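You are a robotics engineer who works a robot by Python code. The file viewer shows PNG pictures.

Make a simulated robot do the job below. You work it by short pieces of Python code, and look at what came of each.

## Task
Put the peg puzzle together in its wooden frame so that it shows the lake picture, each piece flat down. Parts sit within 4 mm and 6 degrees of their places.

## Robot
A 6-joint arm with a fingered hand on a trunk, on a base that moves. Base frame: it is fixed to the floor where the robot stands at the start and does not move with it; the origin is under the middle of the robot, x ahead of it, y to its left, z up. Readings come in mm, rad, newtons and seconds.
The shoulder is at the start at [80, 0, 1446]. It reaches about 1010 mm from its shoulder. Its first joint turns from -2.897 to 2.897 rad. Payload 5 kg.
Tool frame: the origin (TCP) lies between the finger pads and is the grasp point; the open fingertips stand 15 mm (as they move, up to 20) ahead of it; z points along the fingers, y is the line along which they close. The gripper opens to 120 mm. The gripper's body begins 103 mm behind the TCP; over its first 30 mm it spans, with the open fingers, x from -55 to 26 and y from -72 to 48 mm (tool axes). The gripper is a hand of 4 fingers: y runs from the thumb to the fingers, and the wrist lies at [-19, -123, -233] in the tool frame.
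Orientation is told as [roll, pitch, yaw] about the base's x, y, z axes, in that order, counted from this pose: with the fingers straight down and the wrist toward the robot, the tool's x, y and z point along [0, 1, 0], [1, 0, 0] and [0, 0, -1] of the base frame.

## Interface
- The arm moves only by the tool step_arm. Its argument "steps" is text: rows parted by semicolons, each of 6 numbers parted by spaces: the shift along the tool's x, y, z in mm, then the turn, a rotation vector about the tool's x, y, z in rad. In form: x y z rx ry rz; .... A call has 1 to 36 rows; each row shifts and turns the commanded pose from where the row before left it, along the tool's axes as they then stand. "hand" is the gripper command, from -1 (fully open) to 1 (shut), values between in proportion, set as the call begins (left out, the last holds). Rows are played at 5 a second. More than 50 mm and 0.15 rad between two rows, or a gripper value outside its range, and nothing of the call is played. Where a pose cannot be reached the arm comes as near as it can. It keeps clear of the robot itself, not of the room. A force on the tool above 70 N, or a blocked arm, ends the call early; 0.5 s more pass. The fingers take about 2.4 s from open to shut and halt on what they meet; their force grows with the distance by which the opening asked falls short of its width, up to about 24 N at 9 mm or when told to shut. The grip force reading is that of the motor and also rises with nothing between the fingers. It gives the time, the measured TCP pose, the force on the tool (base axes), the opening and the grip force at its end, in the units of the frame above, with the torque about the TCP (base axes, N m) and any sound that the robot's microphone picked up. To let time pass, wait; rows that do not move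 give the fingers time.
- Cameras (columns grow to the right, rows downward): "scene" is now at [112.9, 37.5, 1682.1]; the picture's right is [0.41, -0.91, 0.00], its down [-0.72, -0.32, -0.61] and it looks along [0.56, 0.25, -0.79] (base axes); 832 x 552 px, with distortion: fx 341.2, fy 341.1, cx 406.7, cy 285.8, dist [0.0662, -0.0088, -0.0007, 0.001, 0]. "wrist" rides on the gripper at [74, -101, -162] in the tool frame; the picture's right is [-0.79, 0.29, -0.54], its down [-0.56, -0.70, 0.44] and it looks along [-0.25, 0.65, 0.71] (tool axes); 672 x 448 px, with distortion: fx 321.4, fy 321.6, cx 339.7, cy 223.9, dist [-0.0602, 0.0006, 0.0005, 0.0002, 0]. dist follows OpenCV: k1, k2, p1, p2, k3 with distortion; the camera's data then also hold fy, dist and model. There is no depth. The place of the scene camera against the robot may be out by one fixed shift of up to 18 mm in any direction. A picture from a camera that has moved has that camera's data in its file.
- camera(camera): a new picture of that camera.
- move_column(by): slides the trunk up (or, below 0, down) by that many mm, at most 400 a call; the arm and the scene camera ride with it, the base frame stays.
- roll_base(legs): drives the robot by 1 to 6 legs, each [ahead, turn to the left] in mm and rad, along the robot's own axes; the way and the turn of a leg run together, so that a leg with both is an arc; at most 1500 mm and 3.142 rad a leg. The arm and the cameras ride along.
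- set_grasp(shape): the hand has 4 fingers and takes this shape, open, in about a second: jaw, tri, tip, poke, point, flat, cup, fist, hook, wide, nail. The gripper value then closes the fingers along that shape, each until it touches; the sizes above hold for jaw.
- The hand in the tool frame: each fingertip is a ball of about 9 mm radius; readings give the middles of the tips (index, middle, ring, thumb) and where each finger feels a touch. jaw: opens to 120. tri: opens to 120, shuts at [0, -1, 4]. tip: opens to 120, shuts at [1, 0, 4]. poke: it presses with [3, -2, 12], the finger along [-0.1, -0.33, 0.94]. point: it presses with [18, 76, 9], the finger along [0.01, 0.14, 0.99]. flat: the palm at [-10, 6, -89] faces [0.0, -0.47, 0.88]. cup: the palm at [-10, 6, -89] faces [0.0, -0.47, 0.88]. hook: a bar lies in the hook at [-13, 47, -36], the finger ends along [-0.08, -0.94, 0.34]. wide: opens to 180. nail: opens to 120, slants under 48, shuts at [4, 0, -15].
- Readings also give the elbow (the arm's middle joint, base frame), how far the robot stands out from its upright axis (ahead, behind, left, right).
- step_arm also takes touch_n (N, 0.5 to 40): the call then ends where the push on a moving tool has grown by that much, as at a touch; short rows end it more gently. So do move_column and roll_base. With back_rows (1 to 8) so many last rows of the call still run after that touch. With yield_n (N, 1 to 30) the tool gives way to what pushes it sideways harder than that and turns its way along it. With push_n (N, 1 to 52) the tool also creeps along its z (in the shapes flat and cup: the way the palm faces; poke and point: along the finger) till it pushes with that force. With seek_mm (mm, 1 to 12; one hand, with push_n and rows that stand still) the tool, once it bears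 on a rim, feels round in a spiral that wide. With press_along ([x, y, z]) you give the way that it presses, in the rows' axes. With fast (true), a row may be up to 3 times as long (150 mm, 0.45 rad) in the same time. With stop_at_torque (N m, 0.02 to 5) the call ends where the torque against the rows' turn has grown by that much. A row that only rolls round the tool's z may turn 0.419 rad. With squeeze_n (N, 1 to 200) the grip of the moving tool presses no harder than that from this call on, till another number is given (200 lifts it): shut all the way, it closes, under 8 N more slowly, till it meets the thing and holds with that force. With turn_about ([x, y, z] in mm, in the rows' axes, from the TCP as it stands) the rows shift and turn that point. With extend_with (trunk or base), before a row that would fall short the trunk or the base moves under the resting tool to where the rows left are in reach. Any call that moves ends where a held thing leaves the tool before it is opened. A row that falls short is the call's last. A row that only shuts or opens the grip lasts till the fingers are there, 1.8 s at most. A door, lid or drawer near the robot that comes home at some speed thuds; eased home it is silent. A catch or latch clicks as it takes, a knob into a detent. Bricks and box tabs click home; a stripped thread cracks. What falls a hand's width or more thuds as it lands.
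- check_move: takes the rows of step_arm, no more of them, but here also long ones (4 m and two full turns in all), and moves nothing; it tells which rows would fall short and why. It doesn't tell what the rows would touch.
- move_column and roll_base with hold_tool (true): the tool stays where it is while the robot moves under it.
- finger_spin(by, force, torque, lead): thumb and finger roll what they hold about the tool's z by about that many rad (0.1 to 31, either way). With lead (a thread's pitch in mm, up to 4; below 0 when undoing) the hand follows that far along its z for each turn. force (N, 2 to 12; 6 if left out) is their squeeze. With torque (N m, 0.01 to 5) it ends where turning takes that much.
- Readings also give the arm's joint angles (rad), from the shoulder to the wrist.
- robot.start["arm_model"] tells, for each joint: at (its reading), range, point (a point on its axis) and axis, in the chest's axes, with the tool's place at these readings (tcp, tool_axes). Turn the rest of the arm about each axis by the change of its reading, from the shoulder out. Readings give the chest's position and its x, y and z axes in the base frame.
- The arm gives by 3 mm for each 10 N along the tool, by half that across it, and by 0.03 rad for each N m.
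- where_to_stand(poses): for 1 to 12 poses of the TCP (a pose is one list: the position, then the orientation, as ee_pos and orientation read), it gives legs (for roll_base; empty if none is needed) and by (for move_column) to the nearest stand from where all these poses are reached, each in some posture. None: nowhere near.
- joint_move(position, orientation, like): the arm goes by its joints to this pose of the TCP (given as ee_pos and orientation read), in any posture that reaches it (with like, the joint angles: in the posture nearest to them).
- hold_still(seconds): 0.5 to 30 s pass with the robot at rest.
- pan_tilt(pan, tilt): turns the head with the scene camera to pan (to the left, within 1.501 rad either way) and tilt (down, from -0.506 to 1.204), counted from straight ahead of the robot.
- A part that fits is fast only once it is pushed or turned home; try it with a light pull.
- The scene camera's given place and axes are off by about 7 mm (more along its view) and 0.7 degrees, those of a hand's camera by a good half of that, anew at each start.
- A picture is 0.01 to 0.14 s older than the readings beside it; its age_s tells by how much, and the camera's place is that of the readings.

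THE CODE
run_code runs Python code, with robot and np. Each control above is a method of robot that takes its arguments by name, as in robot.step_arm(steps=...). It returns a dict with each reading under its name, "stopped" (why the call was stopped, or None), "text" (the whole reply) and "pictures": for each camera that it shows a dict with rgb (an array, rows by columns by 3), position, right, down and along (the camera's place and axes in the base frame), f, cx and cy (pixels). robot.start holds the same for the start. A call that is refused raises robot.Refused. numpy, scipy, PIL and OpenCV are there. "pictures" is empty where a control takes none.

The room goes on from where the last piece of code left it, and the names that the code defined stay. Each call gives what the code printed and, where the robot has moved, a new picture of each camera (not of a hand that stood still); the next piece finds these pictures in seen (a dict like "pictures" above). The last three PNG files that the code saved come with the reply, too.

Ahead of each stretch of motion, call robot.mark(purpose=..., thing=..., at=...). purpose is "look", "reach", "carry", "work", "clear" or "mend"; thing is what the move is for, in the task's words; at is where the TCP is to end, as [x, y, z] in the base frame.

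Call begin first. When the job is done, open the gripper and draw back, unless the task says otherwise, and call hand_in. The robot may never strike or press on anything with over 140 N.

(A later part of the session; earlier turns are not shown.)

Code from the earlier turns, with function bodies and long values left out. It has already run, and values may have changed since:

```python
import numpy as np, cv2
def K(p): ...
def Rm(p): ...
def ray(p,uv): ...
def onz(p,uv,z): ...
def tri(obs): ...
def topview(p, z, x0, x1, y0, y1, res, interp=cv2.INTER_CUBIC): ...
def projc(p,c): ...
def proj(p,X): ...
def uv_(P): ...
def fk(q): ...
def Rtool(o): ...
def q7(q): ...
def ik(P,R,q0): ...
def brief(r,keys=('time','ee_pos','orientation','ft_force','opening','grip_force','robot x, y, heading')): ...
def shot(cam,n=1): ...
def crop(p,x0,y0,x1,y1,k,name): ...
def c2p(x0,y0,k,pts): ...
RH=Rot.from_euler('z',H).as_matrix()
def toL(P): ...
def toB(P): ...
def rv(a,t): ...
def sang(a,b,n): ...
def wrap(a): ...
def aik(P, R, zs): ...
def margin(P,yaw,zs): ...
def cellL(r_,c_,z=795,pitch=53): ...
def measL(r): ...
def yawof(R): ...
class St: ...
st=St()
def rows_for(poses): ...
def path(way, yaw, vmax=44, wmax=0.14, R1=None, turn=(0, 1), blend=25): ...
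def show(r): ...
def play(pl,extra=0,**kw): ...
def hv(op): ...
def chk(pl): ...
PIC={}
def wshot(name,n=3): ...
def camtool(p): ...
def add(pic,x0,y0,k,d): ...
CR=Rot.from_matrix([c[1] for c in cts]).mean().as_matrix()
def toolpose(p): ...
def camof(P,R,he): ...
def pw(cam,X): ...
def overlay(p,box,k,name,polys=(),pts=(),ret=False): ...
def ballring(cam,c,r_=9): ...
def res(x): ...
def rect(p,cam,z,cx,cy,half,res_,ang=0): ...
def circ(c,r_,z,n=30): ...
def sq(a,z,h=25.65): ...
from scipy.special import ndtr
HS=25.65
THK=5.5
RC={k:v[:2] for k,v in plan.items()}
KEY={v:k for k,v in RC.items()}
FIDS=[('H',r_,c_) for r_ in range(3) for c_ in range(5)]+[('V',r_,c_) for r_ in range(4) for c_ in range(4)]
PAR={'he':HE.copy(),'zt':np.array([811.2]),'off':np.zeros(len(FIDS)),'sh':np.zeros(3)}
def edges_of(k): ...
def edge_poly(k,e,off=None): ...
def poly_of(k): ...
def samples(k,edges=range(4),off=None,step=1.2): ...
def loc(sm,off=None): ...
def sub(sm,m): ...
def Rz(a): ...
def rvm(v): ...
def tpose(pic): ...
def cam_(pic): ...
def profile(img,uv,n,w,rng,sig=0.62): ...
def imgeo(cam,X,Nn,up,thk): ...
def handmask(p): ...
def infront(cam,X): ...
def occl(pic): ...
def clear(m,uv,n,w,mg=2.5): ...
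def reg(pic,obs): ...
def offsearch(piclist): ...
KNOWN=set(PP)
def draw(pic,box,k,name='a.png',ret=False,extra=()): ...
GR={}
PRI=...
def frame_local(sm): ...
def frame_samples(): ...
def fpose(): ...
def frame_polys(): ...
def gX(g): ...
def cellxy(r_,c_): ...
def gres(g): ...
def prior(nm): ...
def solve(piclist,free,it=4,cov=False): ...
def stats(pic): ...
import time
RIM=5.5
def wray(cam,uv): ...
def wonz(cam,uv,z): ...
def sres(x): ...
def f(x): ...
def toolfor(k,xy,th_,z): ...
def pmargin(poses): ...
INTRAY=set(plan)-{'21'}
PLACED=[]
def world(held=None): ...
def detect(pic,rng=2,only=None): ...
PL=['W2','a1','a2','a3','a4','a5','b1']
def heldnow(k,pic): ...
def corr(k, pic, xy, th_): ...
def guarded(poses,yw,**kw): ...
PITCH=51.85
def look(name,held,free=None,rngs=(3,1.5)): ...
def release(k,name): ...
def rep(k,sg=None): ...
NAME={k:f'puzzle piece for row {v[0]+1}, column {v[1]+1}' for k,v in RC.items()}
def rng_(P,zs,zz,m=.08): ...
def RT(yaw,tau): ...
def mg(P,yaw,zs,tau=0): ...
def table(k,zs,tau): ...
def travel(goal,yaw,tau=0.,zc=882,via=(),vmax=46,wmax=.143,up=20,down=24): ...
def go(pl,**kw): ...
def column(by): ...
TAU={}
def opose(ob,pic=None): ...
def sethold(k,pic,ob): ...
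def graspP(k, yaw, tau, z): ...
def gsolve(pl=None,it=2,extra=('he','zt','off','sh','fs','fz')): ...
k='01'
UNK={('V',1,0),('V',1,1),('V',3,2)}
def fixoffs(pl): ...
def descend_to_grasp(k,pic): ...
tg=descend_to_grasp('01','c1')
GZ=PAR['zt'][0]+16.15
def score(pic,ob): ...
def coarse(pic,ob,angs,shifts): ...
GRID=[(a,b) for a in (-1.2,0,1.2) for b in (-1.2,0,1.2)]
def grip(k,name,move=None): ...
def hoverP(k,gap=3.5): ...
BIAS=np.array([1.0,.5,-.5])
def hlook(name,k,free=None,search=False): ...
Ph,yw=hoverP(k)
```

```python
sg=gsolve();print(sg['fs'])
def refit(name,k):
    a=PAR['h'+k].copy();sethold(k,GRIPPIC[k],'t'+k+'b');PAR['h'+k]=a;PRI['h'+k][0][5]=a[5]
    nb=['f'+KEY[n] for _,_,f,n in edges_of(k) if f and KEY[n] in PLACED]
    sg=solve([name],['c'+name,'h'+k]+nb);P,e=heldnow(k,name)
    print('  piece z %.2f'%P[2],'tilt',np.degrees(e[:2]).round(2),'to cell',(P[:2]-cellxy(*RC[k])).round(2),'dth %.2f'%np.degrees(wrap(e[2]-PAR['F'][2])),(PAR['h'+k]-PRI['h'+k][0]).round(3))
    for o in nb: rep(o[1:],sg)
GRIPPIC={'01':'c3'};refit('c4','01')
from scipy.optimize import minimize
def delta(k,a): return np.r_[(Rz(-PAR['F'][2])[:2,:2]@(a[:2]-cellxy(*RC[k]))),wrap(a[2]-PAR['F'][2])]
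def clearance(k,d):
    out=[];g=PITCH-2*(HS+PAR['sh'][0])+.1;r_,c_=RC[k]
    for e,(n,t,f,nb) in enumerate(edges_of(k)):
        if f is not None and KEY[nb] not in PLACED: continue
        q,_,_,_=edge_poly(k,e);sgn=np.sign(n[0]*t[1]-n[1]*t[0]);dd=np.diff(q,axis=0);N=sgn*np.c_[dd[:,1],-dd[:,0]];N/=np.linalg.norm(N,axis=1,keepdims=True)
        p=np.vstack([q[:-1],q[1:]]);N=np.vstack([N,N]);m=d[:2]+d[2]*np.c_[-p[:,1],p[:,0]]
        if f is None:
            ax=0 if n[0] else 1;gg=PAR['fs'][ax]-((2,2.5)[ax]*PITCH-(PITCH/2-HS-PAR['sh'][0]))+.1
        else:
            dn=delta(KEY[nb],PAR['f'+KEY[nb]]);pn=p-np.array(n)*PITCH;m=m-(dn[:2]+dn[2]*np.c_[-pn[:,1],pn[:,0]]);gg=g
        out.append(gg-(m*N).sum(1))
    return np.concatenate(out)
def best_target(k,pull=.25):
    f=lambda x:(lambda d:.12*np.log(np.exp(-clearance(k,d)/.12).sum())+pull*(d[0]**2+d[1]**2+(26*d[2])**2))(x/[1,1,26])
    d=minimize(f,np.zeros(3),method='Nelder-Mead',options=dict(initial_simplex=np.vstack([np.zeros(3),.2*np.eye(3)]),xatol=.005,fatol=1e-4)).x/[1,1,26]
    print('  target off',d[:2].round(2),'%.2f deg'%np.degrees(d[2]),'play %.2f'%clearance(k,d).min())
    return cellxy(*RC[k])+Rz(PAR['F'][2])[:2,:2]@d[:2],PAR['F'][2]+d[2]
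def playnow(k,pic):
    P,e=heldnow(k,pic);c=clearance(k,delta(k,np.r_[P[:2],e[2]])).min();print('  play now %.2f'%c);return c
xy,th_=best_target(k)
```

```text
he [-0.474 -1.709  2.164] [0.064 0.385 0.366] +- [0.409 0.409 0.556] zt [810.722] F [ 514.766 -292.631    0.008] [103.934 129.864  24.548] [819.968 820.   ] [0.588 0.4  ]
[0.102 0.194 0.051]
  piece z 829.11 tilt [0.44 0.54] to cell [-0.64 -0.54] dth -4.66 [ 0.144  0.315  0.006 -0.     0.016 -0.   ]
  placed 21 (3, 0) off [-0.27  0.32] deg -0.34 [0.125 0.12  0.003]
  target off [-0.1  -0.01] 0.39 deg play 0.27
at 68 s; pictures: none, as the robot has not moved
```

```python
def align(k,pic,xy,th_,gap):
    Pc,yw=corr(k,pic,xy,th_);P,e=heldnow(k,pic);Pc[2]=st.P[2]+(PAR['fz'][1]+THK+gap-P[2])
    print('  move',(Pc-st.P).round(2),'%.2f deg'%np.degrees(yw-st.yaw))
    n=int(max(1,np.ceil(np.linalg.norm(Pc-st.P)/2.5),np.ceil(abs(yw-st.yaw)/.05)))
    poses=[(st.P+(Pc-st.P)*i/n,RT(st.yaw+(yw-st.yaw)*i/n,st.tilt[1])) for i in range(1,n+1)]
    return play((poses,yw,st.tilt))
align(k,'c4',xy,th_,1.5);sg=hlook('c5',k);xy,th_=best_target(k);playnow(k,'c5');draw('c5',(240,215,400,375),7)
```

```text
move [ 0.63  0.54 -2.11] 5.05 deg
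t=69.2 stop=None L=[ 436.6 -242.7  843.1] rpy=[ -0.11  -0.17 -60.23] d=[-1.5 -1.   1. ] dyaw=-0.20 F=[-0.3 -0.3  0.8] open=8.9 grip=12.0 zs=1348.2
   > touch: [[0.8, 5.3, 5.8], -, -, [-0.2, -6.4, 3.0]]
   > joints allow a turn about the tool's z of: [0.873, -1.745]
c5 tool-cmd [-1.43 -1.49  1.2 ] F:322/0.19 f21:83/0.10 h01:101/0.13
  piece z 827.62 tilt [0.38 0.55] to cell [ 0.09 -0.8 ] dth -0.23 in hand change [ 0.145  0.321  0.005 -0.     0.016 -0.   ]
  placed 21 (3, 0) off [-0.5  0.1] deg -0.19 [0.14  0.126 0.003]
  target off [-0.16 -0.1 ] 0.46 deg play 0.19
  play now -0.45
at 69 s; pictures: scene, wrist, a.png
```

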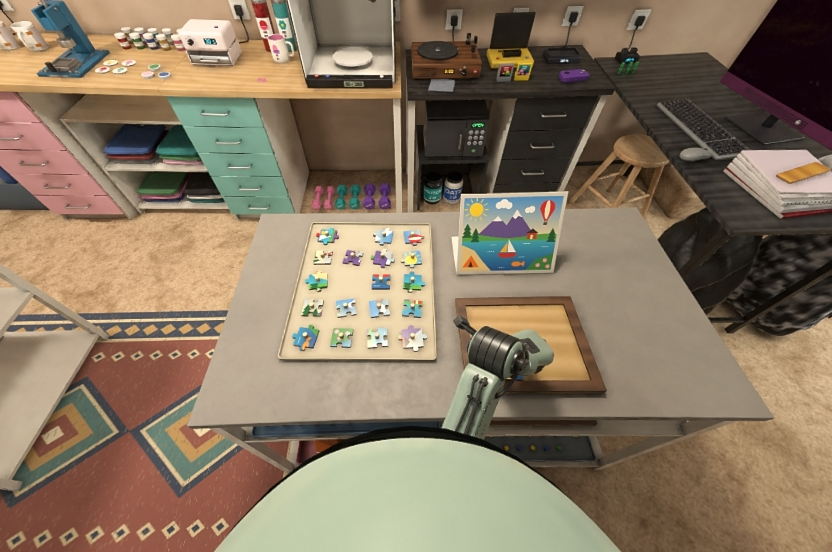

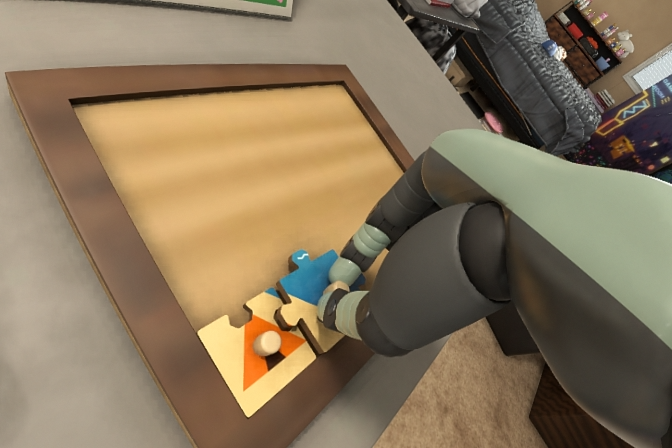

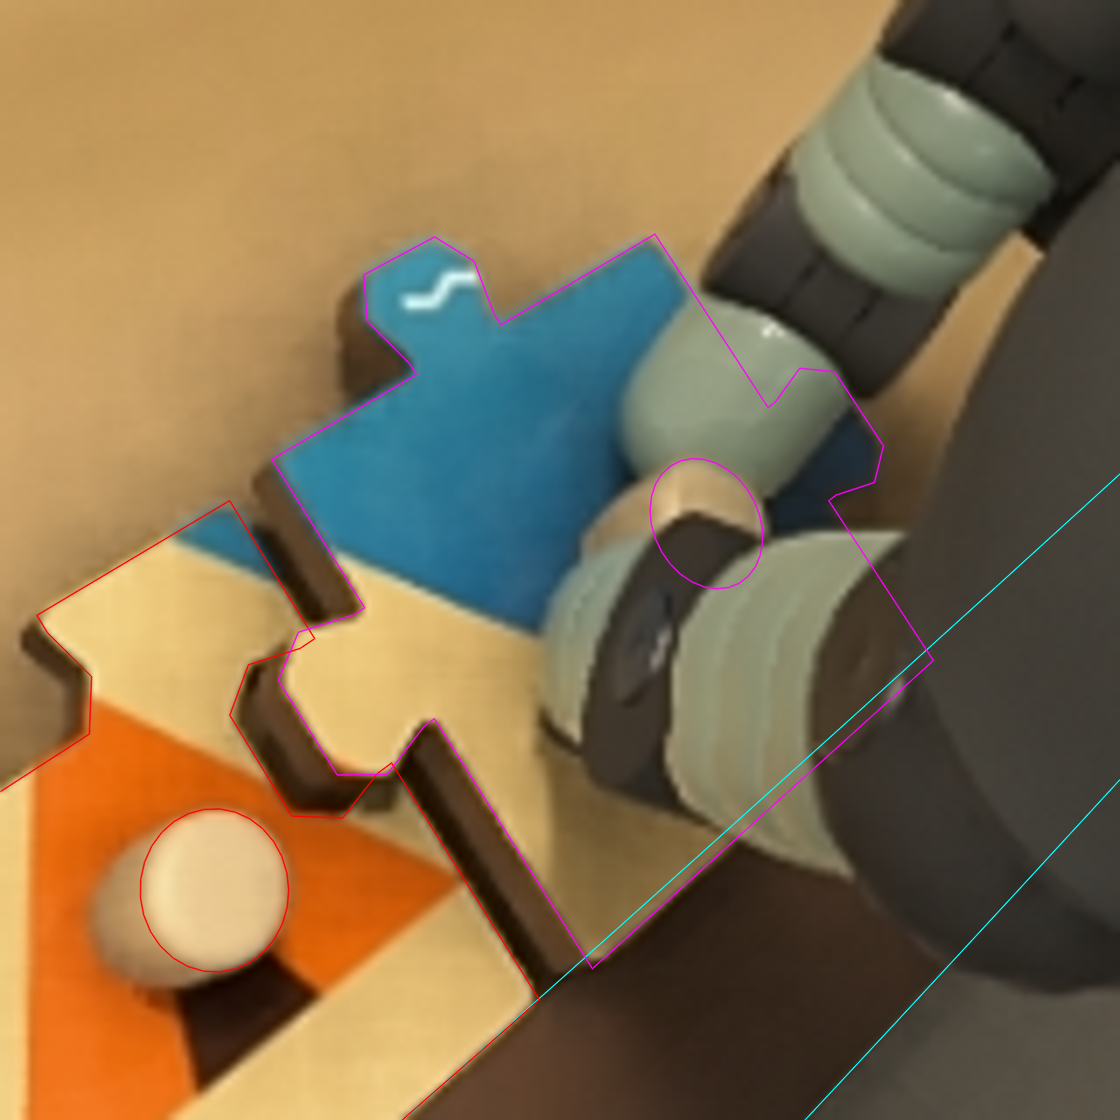

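```python
def fres(p_):
  g=[g for g in GR[p_] if g['ob']=='F'][0];rs=gres(g);o_=[]
  for o in (0,1):
    for ax in (0,1):
        for s_ in (1,-1):
            m=(g['sm']['o']==o)&(g['sm']['ax']==ax)&(g['sm']['sg']==s_)
            if m.sum()>2: o_.append(f"{'io'[o]}{'FNLR'[ax*2+(s_<0)]}:{m.sum()} r{np.median(rs[m]):+.2f} s{np.std(rs[m]):.2f} w{np.median(g['w'][m]):.1f}")
  print(p_,' | '.join(o_),' dcam',PAR['c'+p_][:3].round(2),np.degrees(PAR['c'+p_][3:]).round(2))
for p_ in ('W2','b1','b2','b3','b4','c4','c5'): fres(p_)
SHOWPTS=True;draw('c5',(0,55,220,260),6,'a.png');SHOWPTS=False
crop(PIC['c5'],50,80,130,130,14,'b.png');crop(PIC['c5'],150,330,330,448,7,'c.png')
```

```text
W2 iF:85 r-1.02 s0.19 w0.7 | iN:85 r-0.01 s0.19 w1.0 | iL:67 r+0.11 s0.10 w0.0 | iR:67 r-0.02 s0.10 w2.7 | oF:83 r-0.22 s0.15 w0.0 | oN:101 r+0.07 s0.11 w0.0 | oL:53 r+0.08 s0.11 w2.4 | oR:67 r-0.06 s0.11 w0.0  dcam [-0.7  -0.74  0.48] [-0.07  0.13  0.01]
b1 iF:52 r+0.00 s0.06 w4.3 | iN:27 r+0.04 s0.19 w0.0 | iL:64 r+0.06 s0.28 w0.0 | iR:10 r-0.04 s0.04 w4.8 | oF:67 r-0.01 s0.10 w0.0 | oL:45 r+0.08 s0.11 w2.5 | oR:8 r-0.12 s0.08 w0.0  dcam [ 0.25  0.52 -0.12] [ 0.03 -0.03  0.03]
b2 iF:47 r+0.02 s0.07 w4.5 | iN:48 r+0.07 s0.18 w0.0 | iL:50 r+0.18 s0.15 w0.0 | iR:6 r+0.06 s0.09 w5.1 | oF:63 r-0.00 s0.10 w0.0 | oL:55 r+0.12 s0.09 w2.7  dcam [ 0.68  0.48 -0.56] [-0.02 -0.02  0.04]
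b3 iF:43 r+0.02 s0.06 w4.5 | iN:40 r+0.02 s0.15 w0.0 | iL:51 r+0.07 s0.17 w0.0 | iR:9 r-0.12 s0.06 w5.2 | oF:59 r+0.01 s0.09 w0.0 | oL:47 r+0.09 s0.08 w2.6 | oR:7 r-0.11 s0.11 w0.0  dcam [0.37 0.4  0.82] [ 0.03 -0.09 -0.04]
b4 iF:43 r+0.03 s0.05 w4.5 | iN:40 r+0.04 s0.15 w0.0 | iL:49 r+0.09 s0.13 w0.0 | iR:9 r-0.13 s0.06 w5.2 | oF:59 r-0.01 s0.09 w0.0 | oL:48 r+0.08 s0.08 w2.6 | oR:6 r-0.10 s0.07 w0.0  dcam [0.24 0.45 0.75] [ 0.04 -0.03 -0.01]
c4 iF:76 r-0.72 s0.53 w4.4 | iL:49 r-0.05 s0.17 w0.0 | iR:44 r-0.09 s0.07 w4.4 | oF:98 r-0.10 s0.10 w0.0 | oN:23 r+0.03 s0.13 w0.0 | oR:51 r-0.04 s0.09 w0.0  dcam [-0.64 -0.   -0.21] [-0.12  0.08  0.06]
c5 iF:65 r-0.87 s0.65 w4.6 | iL:49 r-0.12 s0.23 w0.0 | iR:38 r-0.19 s0.07 w4.3 | oF:101 r-0.15 s0.14 w0.0 | oN:24 r-0.38 s0.27 w0.0 | oR:45 r+0.13 s0.09 w0.0  dcam [-0.51 -1.26  0.39] [-0.13  0.01 -0.44]
at 69 s; pictures: a.png, b.png, c.png
```

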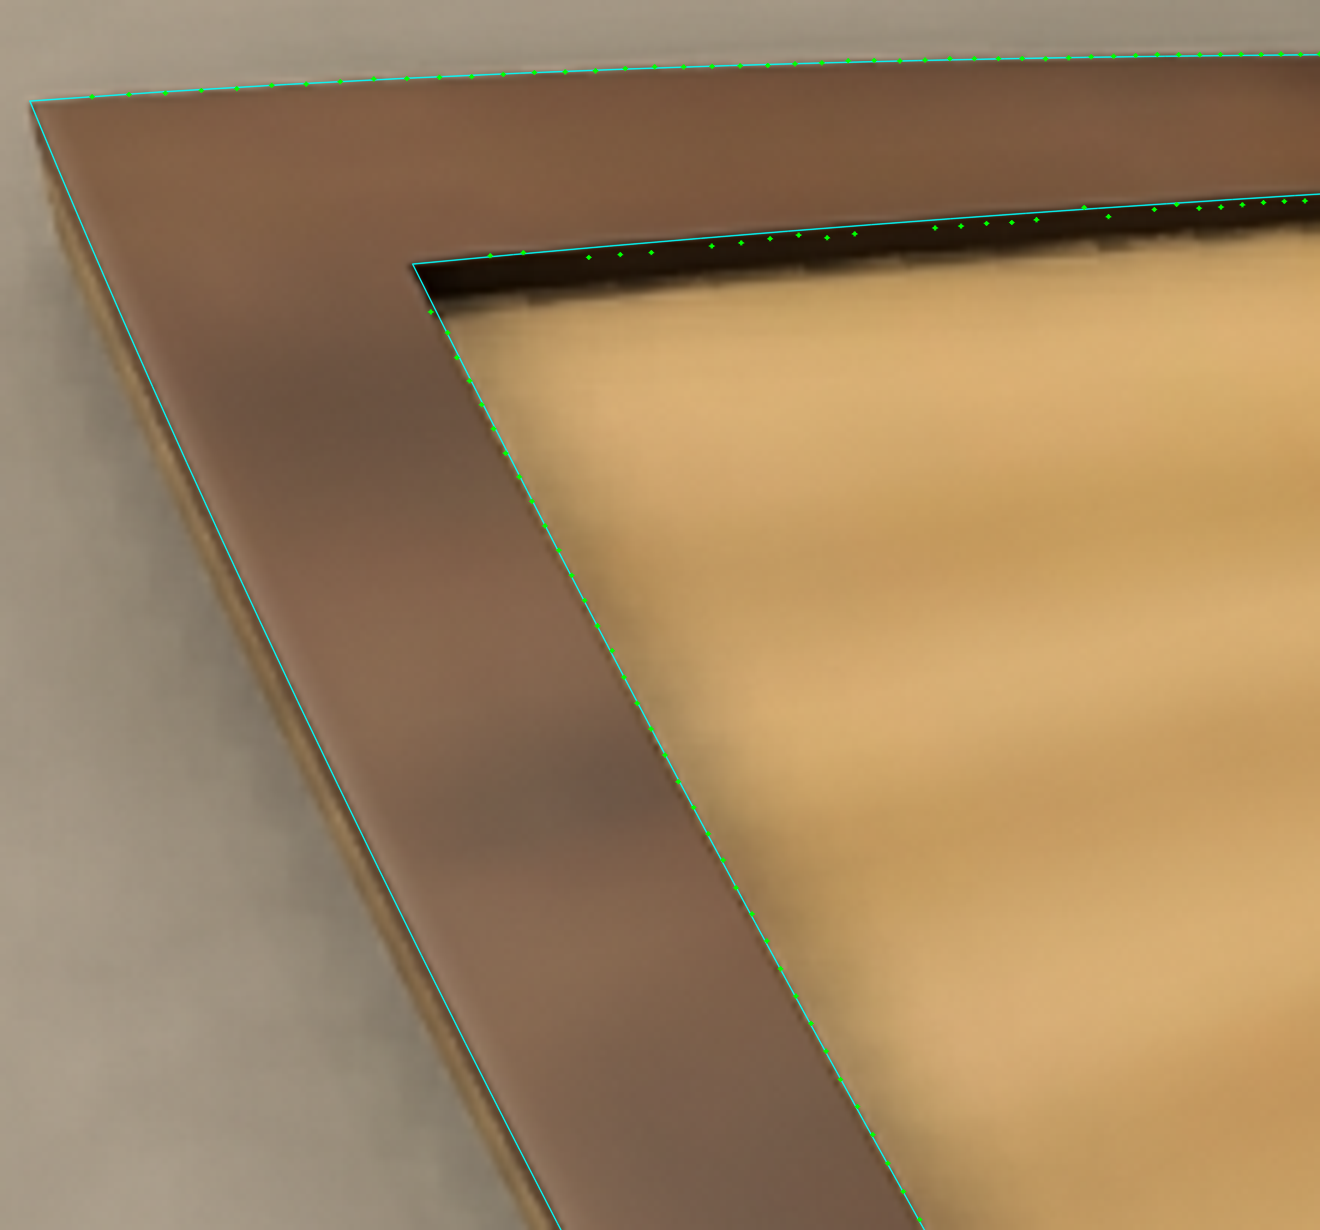

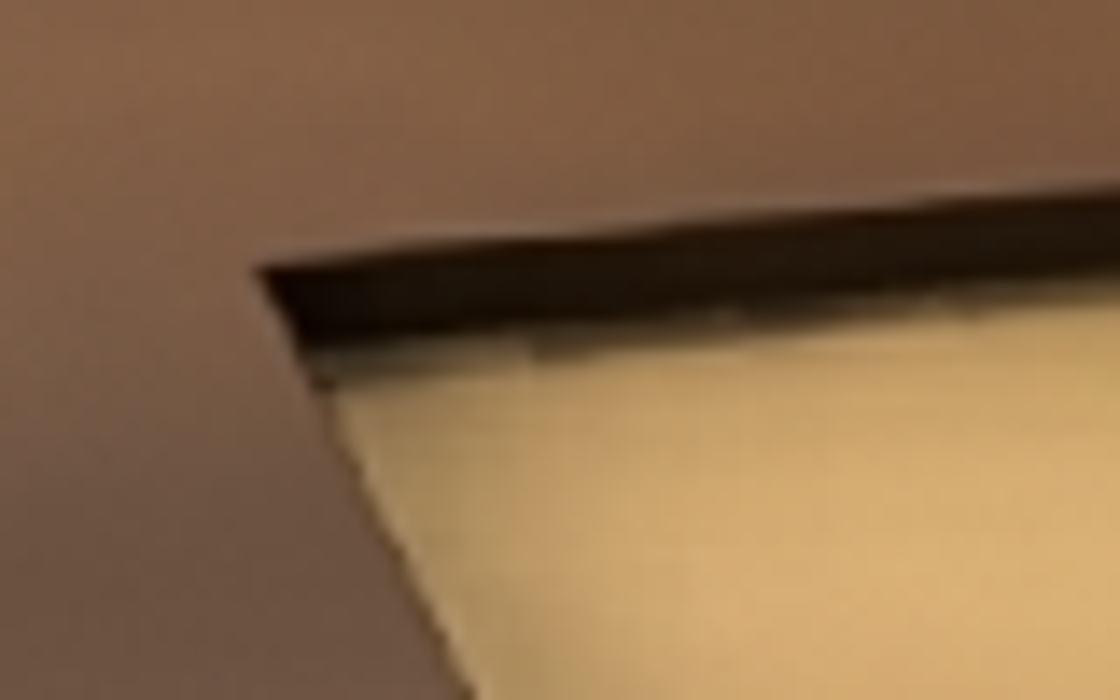

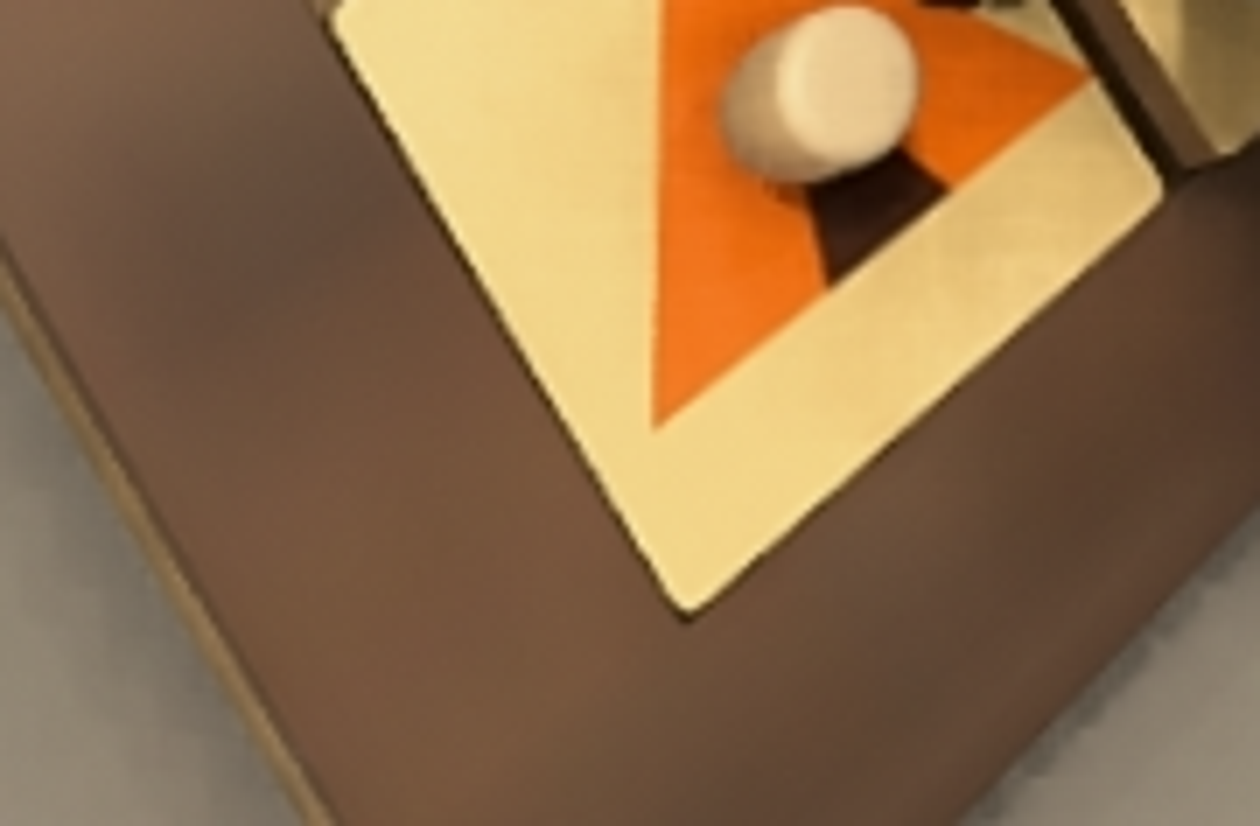

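```python
def profile(img,uv,n,w,rng,pol=None,sig=0.62):
    N=len(uv);t=np.arange(-rng-3.5,rng+4+max(w.max(),0),0.5)
    xy=(uv[:,None,:]+n[:,None,:]*t[None,:,None]).astype('f')
    I=cv2.remap(img,xy[...,0],xy[...,1],cv2.INTER_CUBIC,borderMode=cv2.BORDER_REPLICATE).astype(float);D=np.array([56,41,26.])
    def ev(s_,sw):
        u=t[None]-s_[:,None];uw=t[None]-sw[:,None];Wn=np.clip(uw+2.5,0,1)*np.clip(w[:,None]+2.5-uw,0,1)
        a=ndtr(-u/sig);b=ndtr((u-w[:,None])/sig);B=np.stack([a,b,1-a-b],-1);BW=(B*Wn[...,None]).transpose(0,2,1)
        G=BW@B+np.diag([1e-6,1e-6,.6]);h=BW@I;h[:,2]+=.6*D
        c=np.linalg.solve(G,h);rs=(Wn[...,None]*(I-B@c)**2).sum((1,2))+.6*((c[:,2]-D)**2).sum(1)
        mu=(Wn[...,None]*I).sum(1)/Wn.sum(1)[:,None];return rs,(Wn[...,None]*(I-mu[:,None])**2).sum((1,2)),c
    ss=np.arange(-rng,rng+.01,.5);sc=[]
    for s_ in ss:
        v=np.full(N,s_);rs,tot,c=ev(v,v);q=tot-2.5*rs
        if pol is not None: q=np.where(pol&((c[:,0].sum(1)<c[:,1].sum(1))|(c[:,1].sum(1)>330)),-1e6,q)
        sc.append(q)
    sc=np.array(sc);s0=ss[sc.argmax(0)]
    if rng==0: return sc[0],ev(s0,s0)
    ds=np.arange(-.75,.76,.25);rr=np.array([ev(s0+d,s0)[0] for d in ds]);i=np.clip(rr.argmin(0),1,len(ds)-2);j=np.arange(N)
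    a,b,c=rr[i-1,j],rr[i,j],rr[i+1,j];cur=np.maximum(a-2*b+c,1e-6)
    s1=s0+ds[i]+np.clip(.5*(a-c)/cur,-1,1)*.25
    sd=np.sqrt(.22**2+(b+200)/(cur/.0625/2)/3)
    return s1,sd,(sc.max(0)>400)&(np.abs(s1)<rng+.3)&(sd<.9)
def detect(pic,rng=2,only=None):
    p=PIC[pic];cam=cam_(pic);m,hm=occl(pic);G=[g for g in GR.get(pic,[]) if only is not None and g['ob'] not in only]
    placed={RC[o[1:3]] for o in p['obs'] if o[0]=='f'}
    for ob in p['obs']:
        if only is not None and ob not in only: continue
        if ob=='F':
            sm=frame_samples();q=frame_local(sm);keep=np.ones(len(q),bool)
            for (r_,c_) in placed: keep&=~((sm['o']==0)&(np.abs(q[:,0]-(1.5-r_)*PITCH)<PITCH/2+5)&(np.abs(q[:,1]-(2-c_)*PITCH)<PITCH/2+5))
            sm=sub(sm,keep);thk=np.full(keep.sum(),RIM)
        else:
            k=ob[1:3]
            if ob[0]=='t' and k not in KNOWN: continue
            sm=samples(k,step=1.2 if ob[0]=='h' else 1.8);thk=np.full(len(sm['f']),THK)
            sm['seam']=np.array([ob[0]=='f' and (f is None or nb in placed) for _,_,f,nb in edges_of(k)])[sm['e']]
            sm['wall']=np.array([f is None for _,_,f,nb in edges_of(k)])[sm['e']]
            m_=~(sm['seam']&~sm['wall']);sm=sub(sm,m_);thk=thk[m_]
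            if not len(thk): continue
        g=dict(pic=pic,ob=ob,sm=sm);X,R=gX(g);ok=infront(cam,X)
        if ok.sum()<5: continue
        sm=sub(sm,ok);X=X[ok];thk=thk[ok];Nn=np.c_[sm['n'],np.zeros(len(X))]@R.T
        uv,n,w=imgeo(cam,X,Nn,R[:,2],thk)
        if ob=='F':
            pol=(sm['o']==0)&(w>3.2);use=pol|(w<.01)|((sm['o']==1)&(w>2.2))
        else:
            gw=((pw(cam,X+Nn*.55)-uv)*n).sum(1);w=np.where(sm['seam'],gw,w);pol=w>3.2;use=np.ones(len(w),bool)
        w=np.where(pol,0,w)
        ok=use&clear(m if ob[0]=='h' else m|hm,uv,n,w,2.5)
        if ok.sum()<5: continue
        sm=sub(sm,ok);uv,n,w,pol=uv[ok],n[ok],w[ok],pol[ok]
        s1,sd,ok=profile(p['f32'],uv,n,w,rng,pol)
        if ok.sum()<5: continue
        G.append(dict(pic=pic,ob=ob,sm=sub(sm,ok),uv=(uv+n*s1[:,None])[ok],n=n[ok],sd=sd[ok],w=w[ok]))
    GR[pic]=G
t0=time.time()
for p_ in PL: detect(p_,1.5,[o for o in PIC[p_]['obs'] if o[0]!='h' or p_ in('c4','c5')])
for p_ in ('b1','b2','b3'): GR[p_]=[g for g in GR[p_] if g['ob'][0]!='h']
del PRI['f21']
obs_=sorted({g['ob'] for p_ in PL for g in GR[p_]})
sg=solve(PL,['c'+p_ for p_ in PL]+obs_+['he','zt','off','sh','fs','fz'],it=3);print(time.time()-t0)
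print('he',PAR['he'][:3],np.degrees(PAR['he'][3:]),'zt',PAR['zt'],'F',PAR['F'],PAR['fs'],sg['fs'],PAR['fz'],sg['fz'],PAR['sh'])
for p_ in ('W2','b1','b2','b3','b4','c4','c5'): fres(p_)
rep('21',sg)
for p_ in ('c4','c5'): refit(p_,'01')
for p_ in ('b4','c4','c5'): print(stats(p_))
```

```text
5.428668975830078
he [-0.485 -1.613  2.37 ] [0.043 0.375 0.329] zt [810.757] F [ 515.177 -292.09     0.008] [104.117 129.562  24.417] [0.096 0.171 0.044] [819.739 819.945] [0.297 0.28 ] [ 0.028 -0.079  0.225]
W2 iL:67 r+0.08 s0.11 w0.0 | oF:83 r+0.06 s0.16 w0.0 | oN:101 r+0.06 s0.11 w0.0 | oL:53 r+0.07 s0.11 w2.4 | oR:67 r-0.07 s0.11 w0.0  dcam [-0.7  -0.94  0.76] [0.06 0.08 0.04]
b1 iF:51 r-0.03 s0.08 w0.0 | iN:27 r-0.03 s0.21 w0.0 | iL:64 r-0.02 s0.27 w0.0 | iR:10 r-0.03 s0.07 w0.0 | oF:67 r-0.01 s0.11 w0.0 | oL:44 r-0.02 s0.11 w2.5 | oR:8 r-0.30 s0.06 w0.0  dcam [ 0.27  0.68 -0.22] [ 0.05 -0.05  0.1 ]
b2 iF:48 r-0.01 s0.09 w0.0 | iN:46 r+0.03 s0.19 w0.0 | iL:50 r+0.09 s0.16 w0.0 | iR:7 r+0.18 s0.09 w0.0 | oF:63 r+0.01 s0.11 w0.0 | oL:56 r+0.04 s0.10 w2.7  dcam [ 0.73  0.66 -0.63] [-0.01 -0.04  0.09]
b3 iF:44 r-0.02 s0.05 w0.0 | iN:39 r-0.04 s0.18 w0.0 | iL:51 r-0.02 s0.17 w0.0 | iR:9 r-0.11 s0.10 w0.0 | oF:59 r+0.04 s0.10 w0.0 | oL:48 r-0.01 s0.08 w2.6 | oR:7 r-0.32 s0.09 w0.0  dcam [0.43 0.57 0.71] [ 0.04 -0.11  0.01]
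b4 iF:44 r-0.02 s0.08 w0.0 | iN:39 r+0.03 s0.18 w0.0 | iL:49 r-0.02 s0.14 w0.0 | iR:9 r-0.09 s0.09 w0.0 | oF:59 r+0.02 s0.10 w0.0 | oL:48 r+0.01 s0.09 w2.6 | oR:6 r-0.30 s0.06 w0.0  dcam [0.27 0.61 0.65] [ 0.05 -0.05  0.04]
c4 iF:84 r+0.04 s0.11 w0.0 | iL:49 r-0.11 s0.16 w0.0 | iR:44 r-0.22 s0.09 w0.0 | oF:98 r+0.03 s0.10 w0.0 | oN:23 r-0.04 s0.13 w0.0 | oR:51 r-0.15 s0.09 w0.0  dcam [-0.49  0.22 -0.43] [-0.04  0.04  0.14]
c5 iF:84 r+0.06 s0.11 w0.0 | iL:49 r+0.02 s0.19 w0.0 | iR:39 r-0.35 s0.12 w0.0 | oF:101 r-0.03 s0.11 w0.0 | oN:23 r-0.14 s0.24 w0.0 | oR:45 r-0.02 s0.08 w0.0  dcam [-0.25 -0.86  0.16] [-0.08  0.   -0.43]
  placed 21 (3, 0) off [-0.46  0.01] deg -0.25 [0.392 0.373 0.002]
  piece z 828.79 tilt [0.5  0.57] to cell [-0.78 -0.87] dth -4.64 [ 0.148  0.341  0.012 -0.001  0.016  0.001]
  placed 21 (3, 0) off [-0.43  0.11] deg -0.33 [0.113 0.102 0.003]
  piece z 827.38 tilt [0.44 0.58] to cell [-0.03 -1.11] dth -0.20 [ 0.15   0.343  0.011 -0.001  0.016  0.   ]
  placed 21 (3, 0) off [-0.63 -0.13] deg -0.15 [0.135 0.107 0.002]
t23:11/0.17 t33:99/0.10 t43:122/0.11 F:254/0.08 f21:51/0.27
F:349/0.11 f21:107/0.39 h01:101/0.11
F:341/0.11 f21:111/0.06 h01:101/0.11
at 69 s; pictures: none, as the robot has not moved
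```

```python
for i in range(3):
    c=robot.camera(camera='wrist');p=c['pictures']['wrist']
    print(c.get('time'),p['age_s'],p['position'],p['right'],np.abs(p['rgb'].astype(float)-PIC['c5']['rgb']).mean(),cv2.phaseCorrelate(p['rgb'][:250,:330,1].astype('f'),PIC['c5']['rgb'][:250,:330,1].astype('f'))[0])
print(PIC['c5']['position'],PIC['c5']['right'],PIC['c5']['age_s'])
sg=hlook('c5b',k);fres('c5b')
for p_ in ('c4','c5','c5b'): print(np.degrees(yawof(PIC[p_]['ee'][1])),np.degrees(yawof((Rm(PIC[p_])@RH).T@CR)),np.degrees(yawof(tpose(p_)[1])),np.degrees(yawof(PIC[p_]['cmd'][1])))
```

```text
None 0.114 [ 908.3  638.5 1004.4] [0.314 0.778 0.544] 3.4746381625566896 (-0.009567641332182575, -0.00472744761002275)
None 0.114 [ 908.3  638.5 1004.4] [0.314 0.778 0.544] 4.537481398809524 (-0.018419978621665223, -0.0026260803700779434)
None 0.114 [ 908.3  638.5 1004.4] [0.314 0.778 0.544] 2.2465931033871884 (-0.015799490565854057, 0.004150638260711048)
[ 908.3  638.5 1004.4] [0.314 0.778 0.544] 0.114
c5b tool-cmd [-1.27 -1.19  1.05] F:342/0.11 f21:111/0.07 h01:101/0.11
  piece z 827.39 tilt [0.45 0.57] to cell [-0.03 -1.11] dth -0.20 in hand change [ 0.147  0.343  0.011 -0.001  0.016  0.   ]
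  placed 21 (3, 0) off [-0.64 -0.14] deg -0.15 [0.137 0.107 0.002]
c5b iF:84 r+0.07 s0.13 w0.0 | iL:49 r-0.07 s0.24 w0.0 | iR:39 r-0.35 s0.12 w0.0 | oF:100 r-0.04 s0.13 w0.0 | oN:24 r-0.51 s0.32 w0.0 | oR:46 r-0.01 s0.09 w0.0  dcam [-0.36 -0.96  0.23] [-0.05 -0.01 -0.39]
[  0.     -0.115 -65.156] [ -0.096  -0.09  -65.095] [ -0.102  -0.129 -65.005] [  0.      0.    -65.084]
[ -0.115  -0.172 -60.228] [ -0.134  -0.068 -60.14 ] [ -0.141  -0.168 -60.571] [  0.     0.   -60.03]
[ -0.115  -0.172 -60.228] [ -0.134  -0.068 -60.14 ] [ -0.141  -0.164 -60.569] [  0.     0.   -60.03]
at 69 s; pictures: none, as the robot has not moved
```

```python
r=robot.hold_still(seconds=0.5);st.last=r;show(r)
PL.remove('c5b')
for p_ in ('a1','a2','a3','b1','c1','c4'): PIC[p_]['loose']=2
PIC['c5']['loose']=5
sg=hlook('c6',k);fres('c6');xy,th_=best_target(k);playnow(k,'c6')
```

```text
t=69.7 stop=None L=[ 436.5 -242.5  842.8] rpy=[ -0.11  -0.17 -60.23] d=[-1.7 -0.8  0.7] dyaw=-0.20 F=[0.6 0.1 0.2] open=8.9 grip=12.0 zs=1348.2
   > mean force: [-0.27, -0.19, -0.25]
   > touch: [[1.1, 6.3, 6.1], -, -, [0.0, -5.9, 2.1]]
c6 tool-cmd [-1.07 -0.28  0.26] F:338/0.11 f21:92/0.07 h01:101/0.09
  piece z 826.60 tilt [0.45 0.57] to cell [ 0.15 -0.2 ] dth 0.27 in hand change [ 0.143  0.336  0.01  -0.001  0.016  0.   ]
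  placed 21 (3, 0) off [-0.37  0.09] deg -0.33 [0.133 0.107 0.003]
c6 iF:84 r+0.05 s0.12 w0.0 | iL:49 r-0.02 s0.15 w0.0 | iR:38 r-0.24 s0.11 w0.0 | oF:100 r+0.04 s0.11 w0.0 | oN:22 r-0.10 s0.24 w0.0 | oR:45 r-0.15 s0.08 w0.0  dcam [ 0.01 -0.14 -0.29] [-0.08  0.02  0.07]
  target off [-0.22 -0.16] 0.38 deg play 0.38
  play now 0.03
at 70 s; pictures: scene, wrist
```

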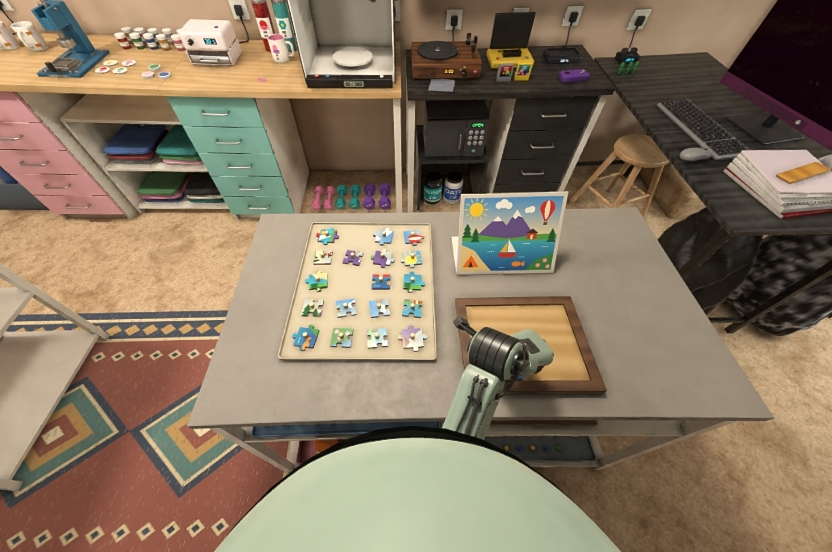

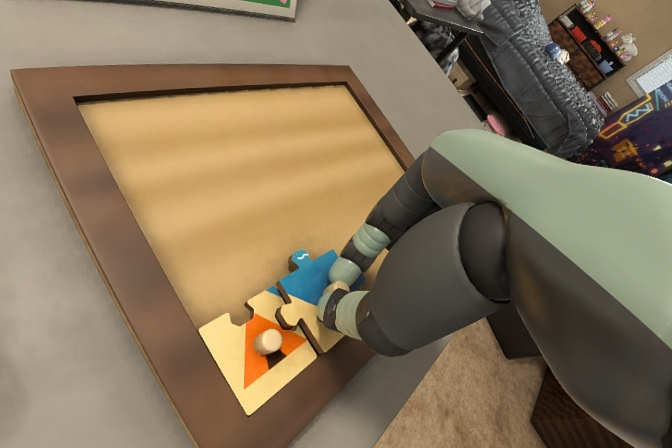

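```python
def insert(k,pic,xy,th_,over=.3,tn=2.5):
    Pc,yw=corr(k,pic,xy,th_);P,e=heldnow(k,pic);dz=P[2]-PAR['fz'][1];Rn=RT(yw,st.tilt[1])
    print('  move',(Pc-st.P).round(2),'%.2f deg'%np.degrees(yw-st.yaw),'down %.1f'%dz)
    gap=dz-THK;zs=[0.,max(gap-.6,0)]+list(np.arange(max(gap-.6,0)+.7,gap+1.3,.7));z=zs[-1]
    n=int(np.ceil((dz+over-z)/1.2));zs+=list(z+(dz+over-z)*np.arange(1,n+1)/n)
    poses=[(Pc-[0,0,z],Rn) for z in zs];poses+=[poses[-1]]*2
    return guarded(poses,yw,touch_n=tn)
robot.mark(purpose="carry",thing=NAME[k],at=toB(st.P-[0,0,7]).tolist())
r=insert(k,'c6',xy,th_)
sg=hlook('c7',k);draw('c7',(200,215,400,415),6)
```

```text
move [-0.36  0.04  0.  ] 0.11 deg down 6.7
t=71.9 stop=stopped in row 8: the force on the tool changed by as much as was asked; the commanded pose now lies on the row's line, as far along as the tool got L=[ 436.6 -242.4  838.4] rpy=[ -0.11  -0.17 -60.23] d=[-1.2 -0.7  1.2] dyaw=-0.31 F=[-0.1 -0.3  0.1] open=8.9 grip=12.0 zs=1348.2
   > touch: [[0.6, 6.1, 4.7], -, -, [-1.2, -5.7, 2.9]]
   > joints allow a turn about the tool's z of: [0.873, -1.745]
   > stopped in row 8: the force on the tool changed by as much as was asked; the commanded pose now lies on the row's line, as far along as the tool got
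c7 tool-cmd [-1.09 -0.41  1.09] F:338/0.12 f21:85/0.07 h01:101/0.10
  piece z 822.47 tilt [0.39 0.58] to cell [-0.25 -0.32] dth 0.29 in hand change [ 0.157  0.302  0.009 -0.001  0.015  0.001]
  placed 21 (3, 0) off [-0.39  0.09] deg -0.32 [0.127 0.107 0.003]
at 72 s; pictures: scene, wrist, a.png
```

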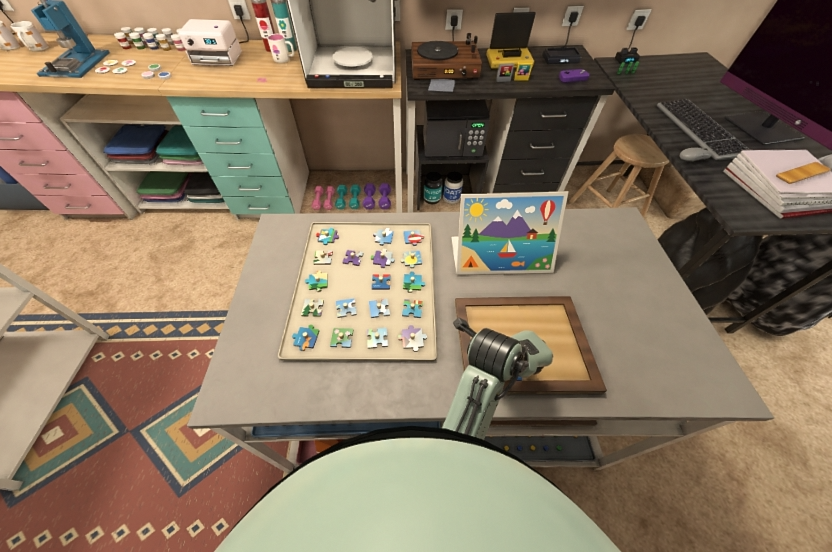

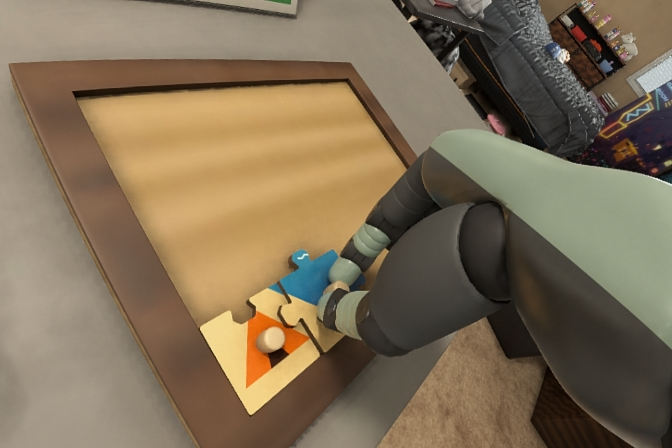

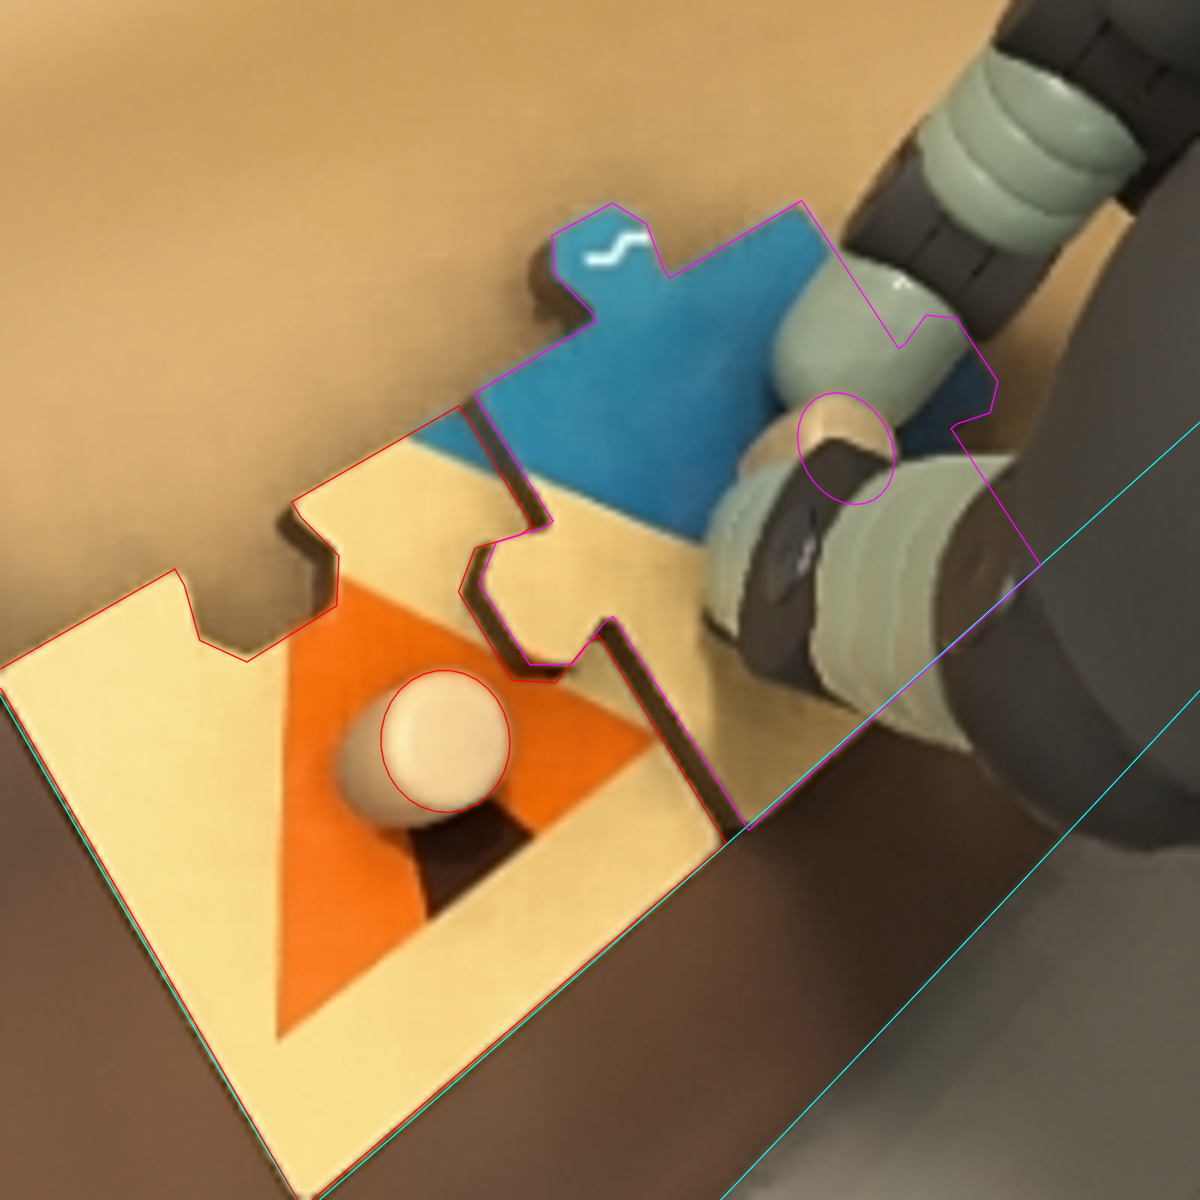

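```python
st.P=tpose('c7')[0]-np.array([-1.07,-.28,.26])
poses=[(st.P-[0,0,z],st.R) for z in (.9,1.8,2.7,2.7,2.7)]
r=guarded(poses,st.yaw,touch_n=4)
sg=hlook('c8',k);draw('c8',(200,215,400,415),6)
```

```text
t=73.1 stop=None L=[ 436.8 -242.6  835.7] rpy=[ -0.11  -0.17 -60.23] d=[-1.  -0.8  0.4] dyaw=-0.31 F=[ 0.8 -0.1 -0.7] open=8.9 grip=12.2 zs=1348.2
   > mean force: [-0.59, -0.36, 0.68]
   > touch: [[1.4, 6.5, 4.6], -, -, [0.0, -6.0, 2.8]]
   > joints allow a turn about the tool's z of: [0.873, -1.745]
c8 tool-cmd [-1.12 -0.44  0.15] F:339/0.12 f21:83/0.08 h01:98/0.08
  piece z 819.66 tilt [0.31 0.16] to cell [-0.21 -0.54] dth 0.14 in hand change [ 0.255  0.359  0.004  0.004  0.01  -0.001]
  placed 21 (3, 0) off [-0.36  0.11] deg -0.38 [0.121 0.105 0.003]
at 73 s; pictures: scene, wrist, a.png
```

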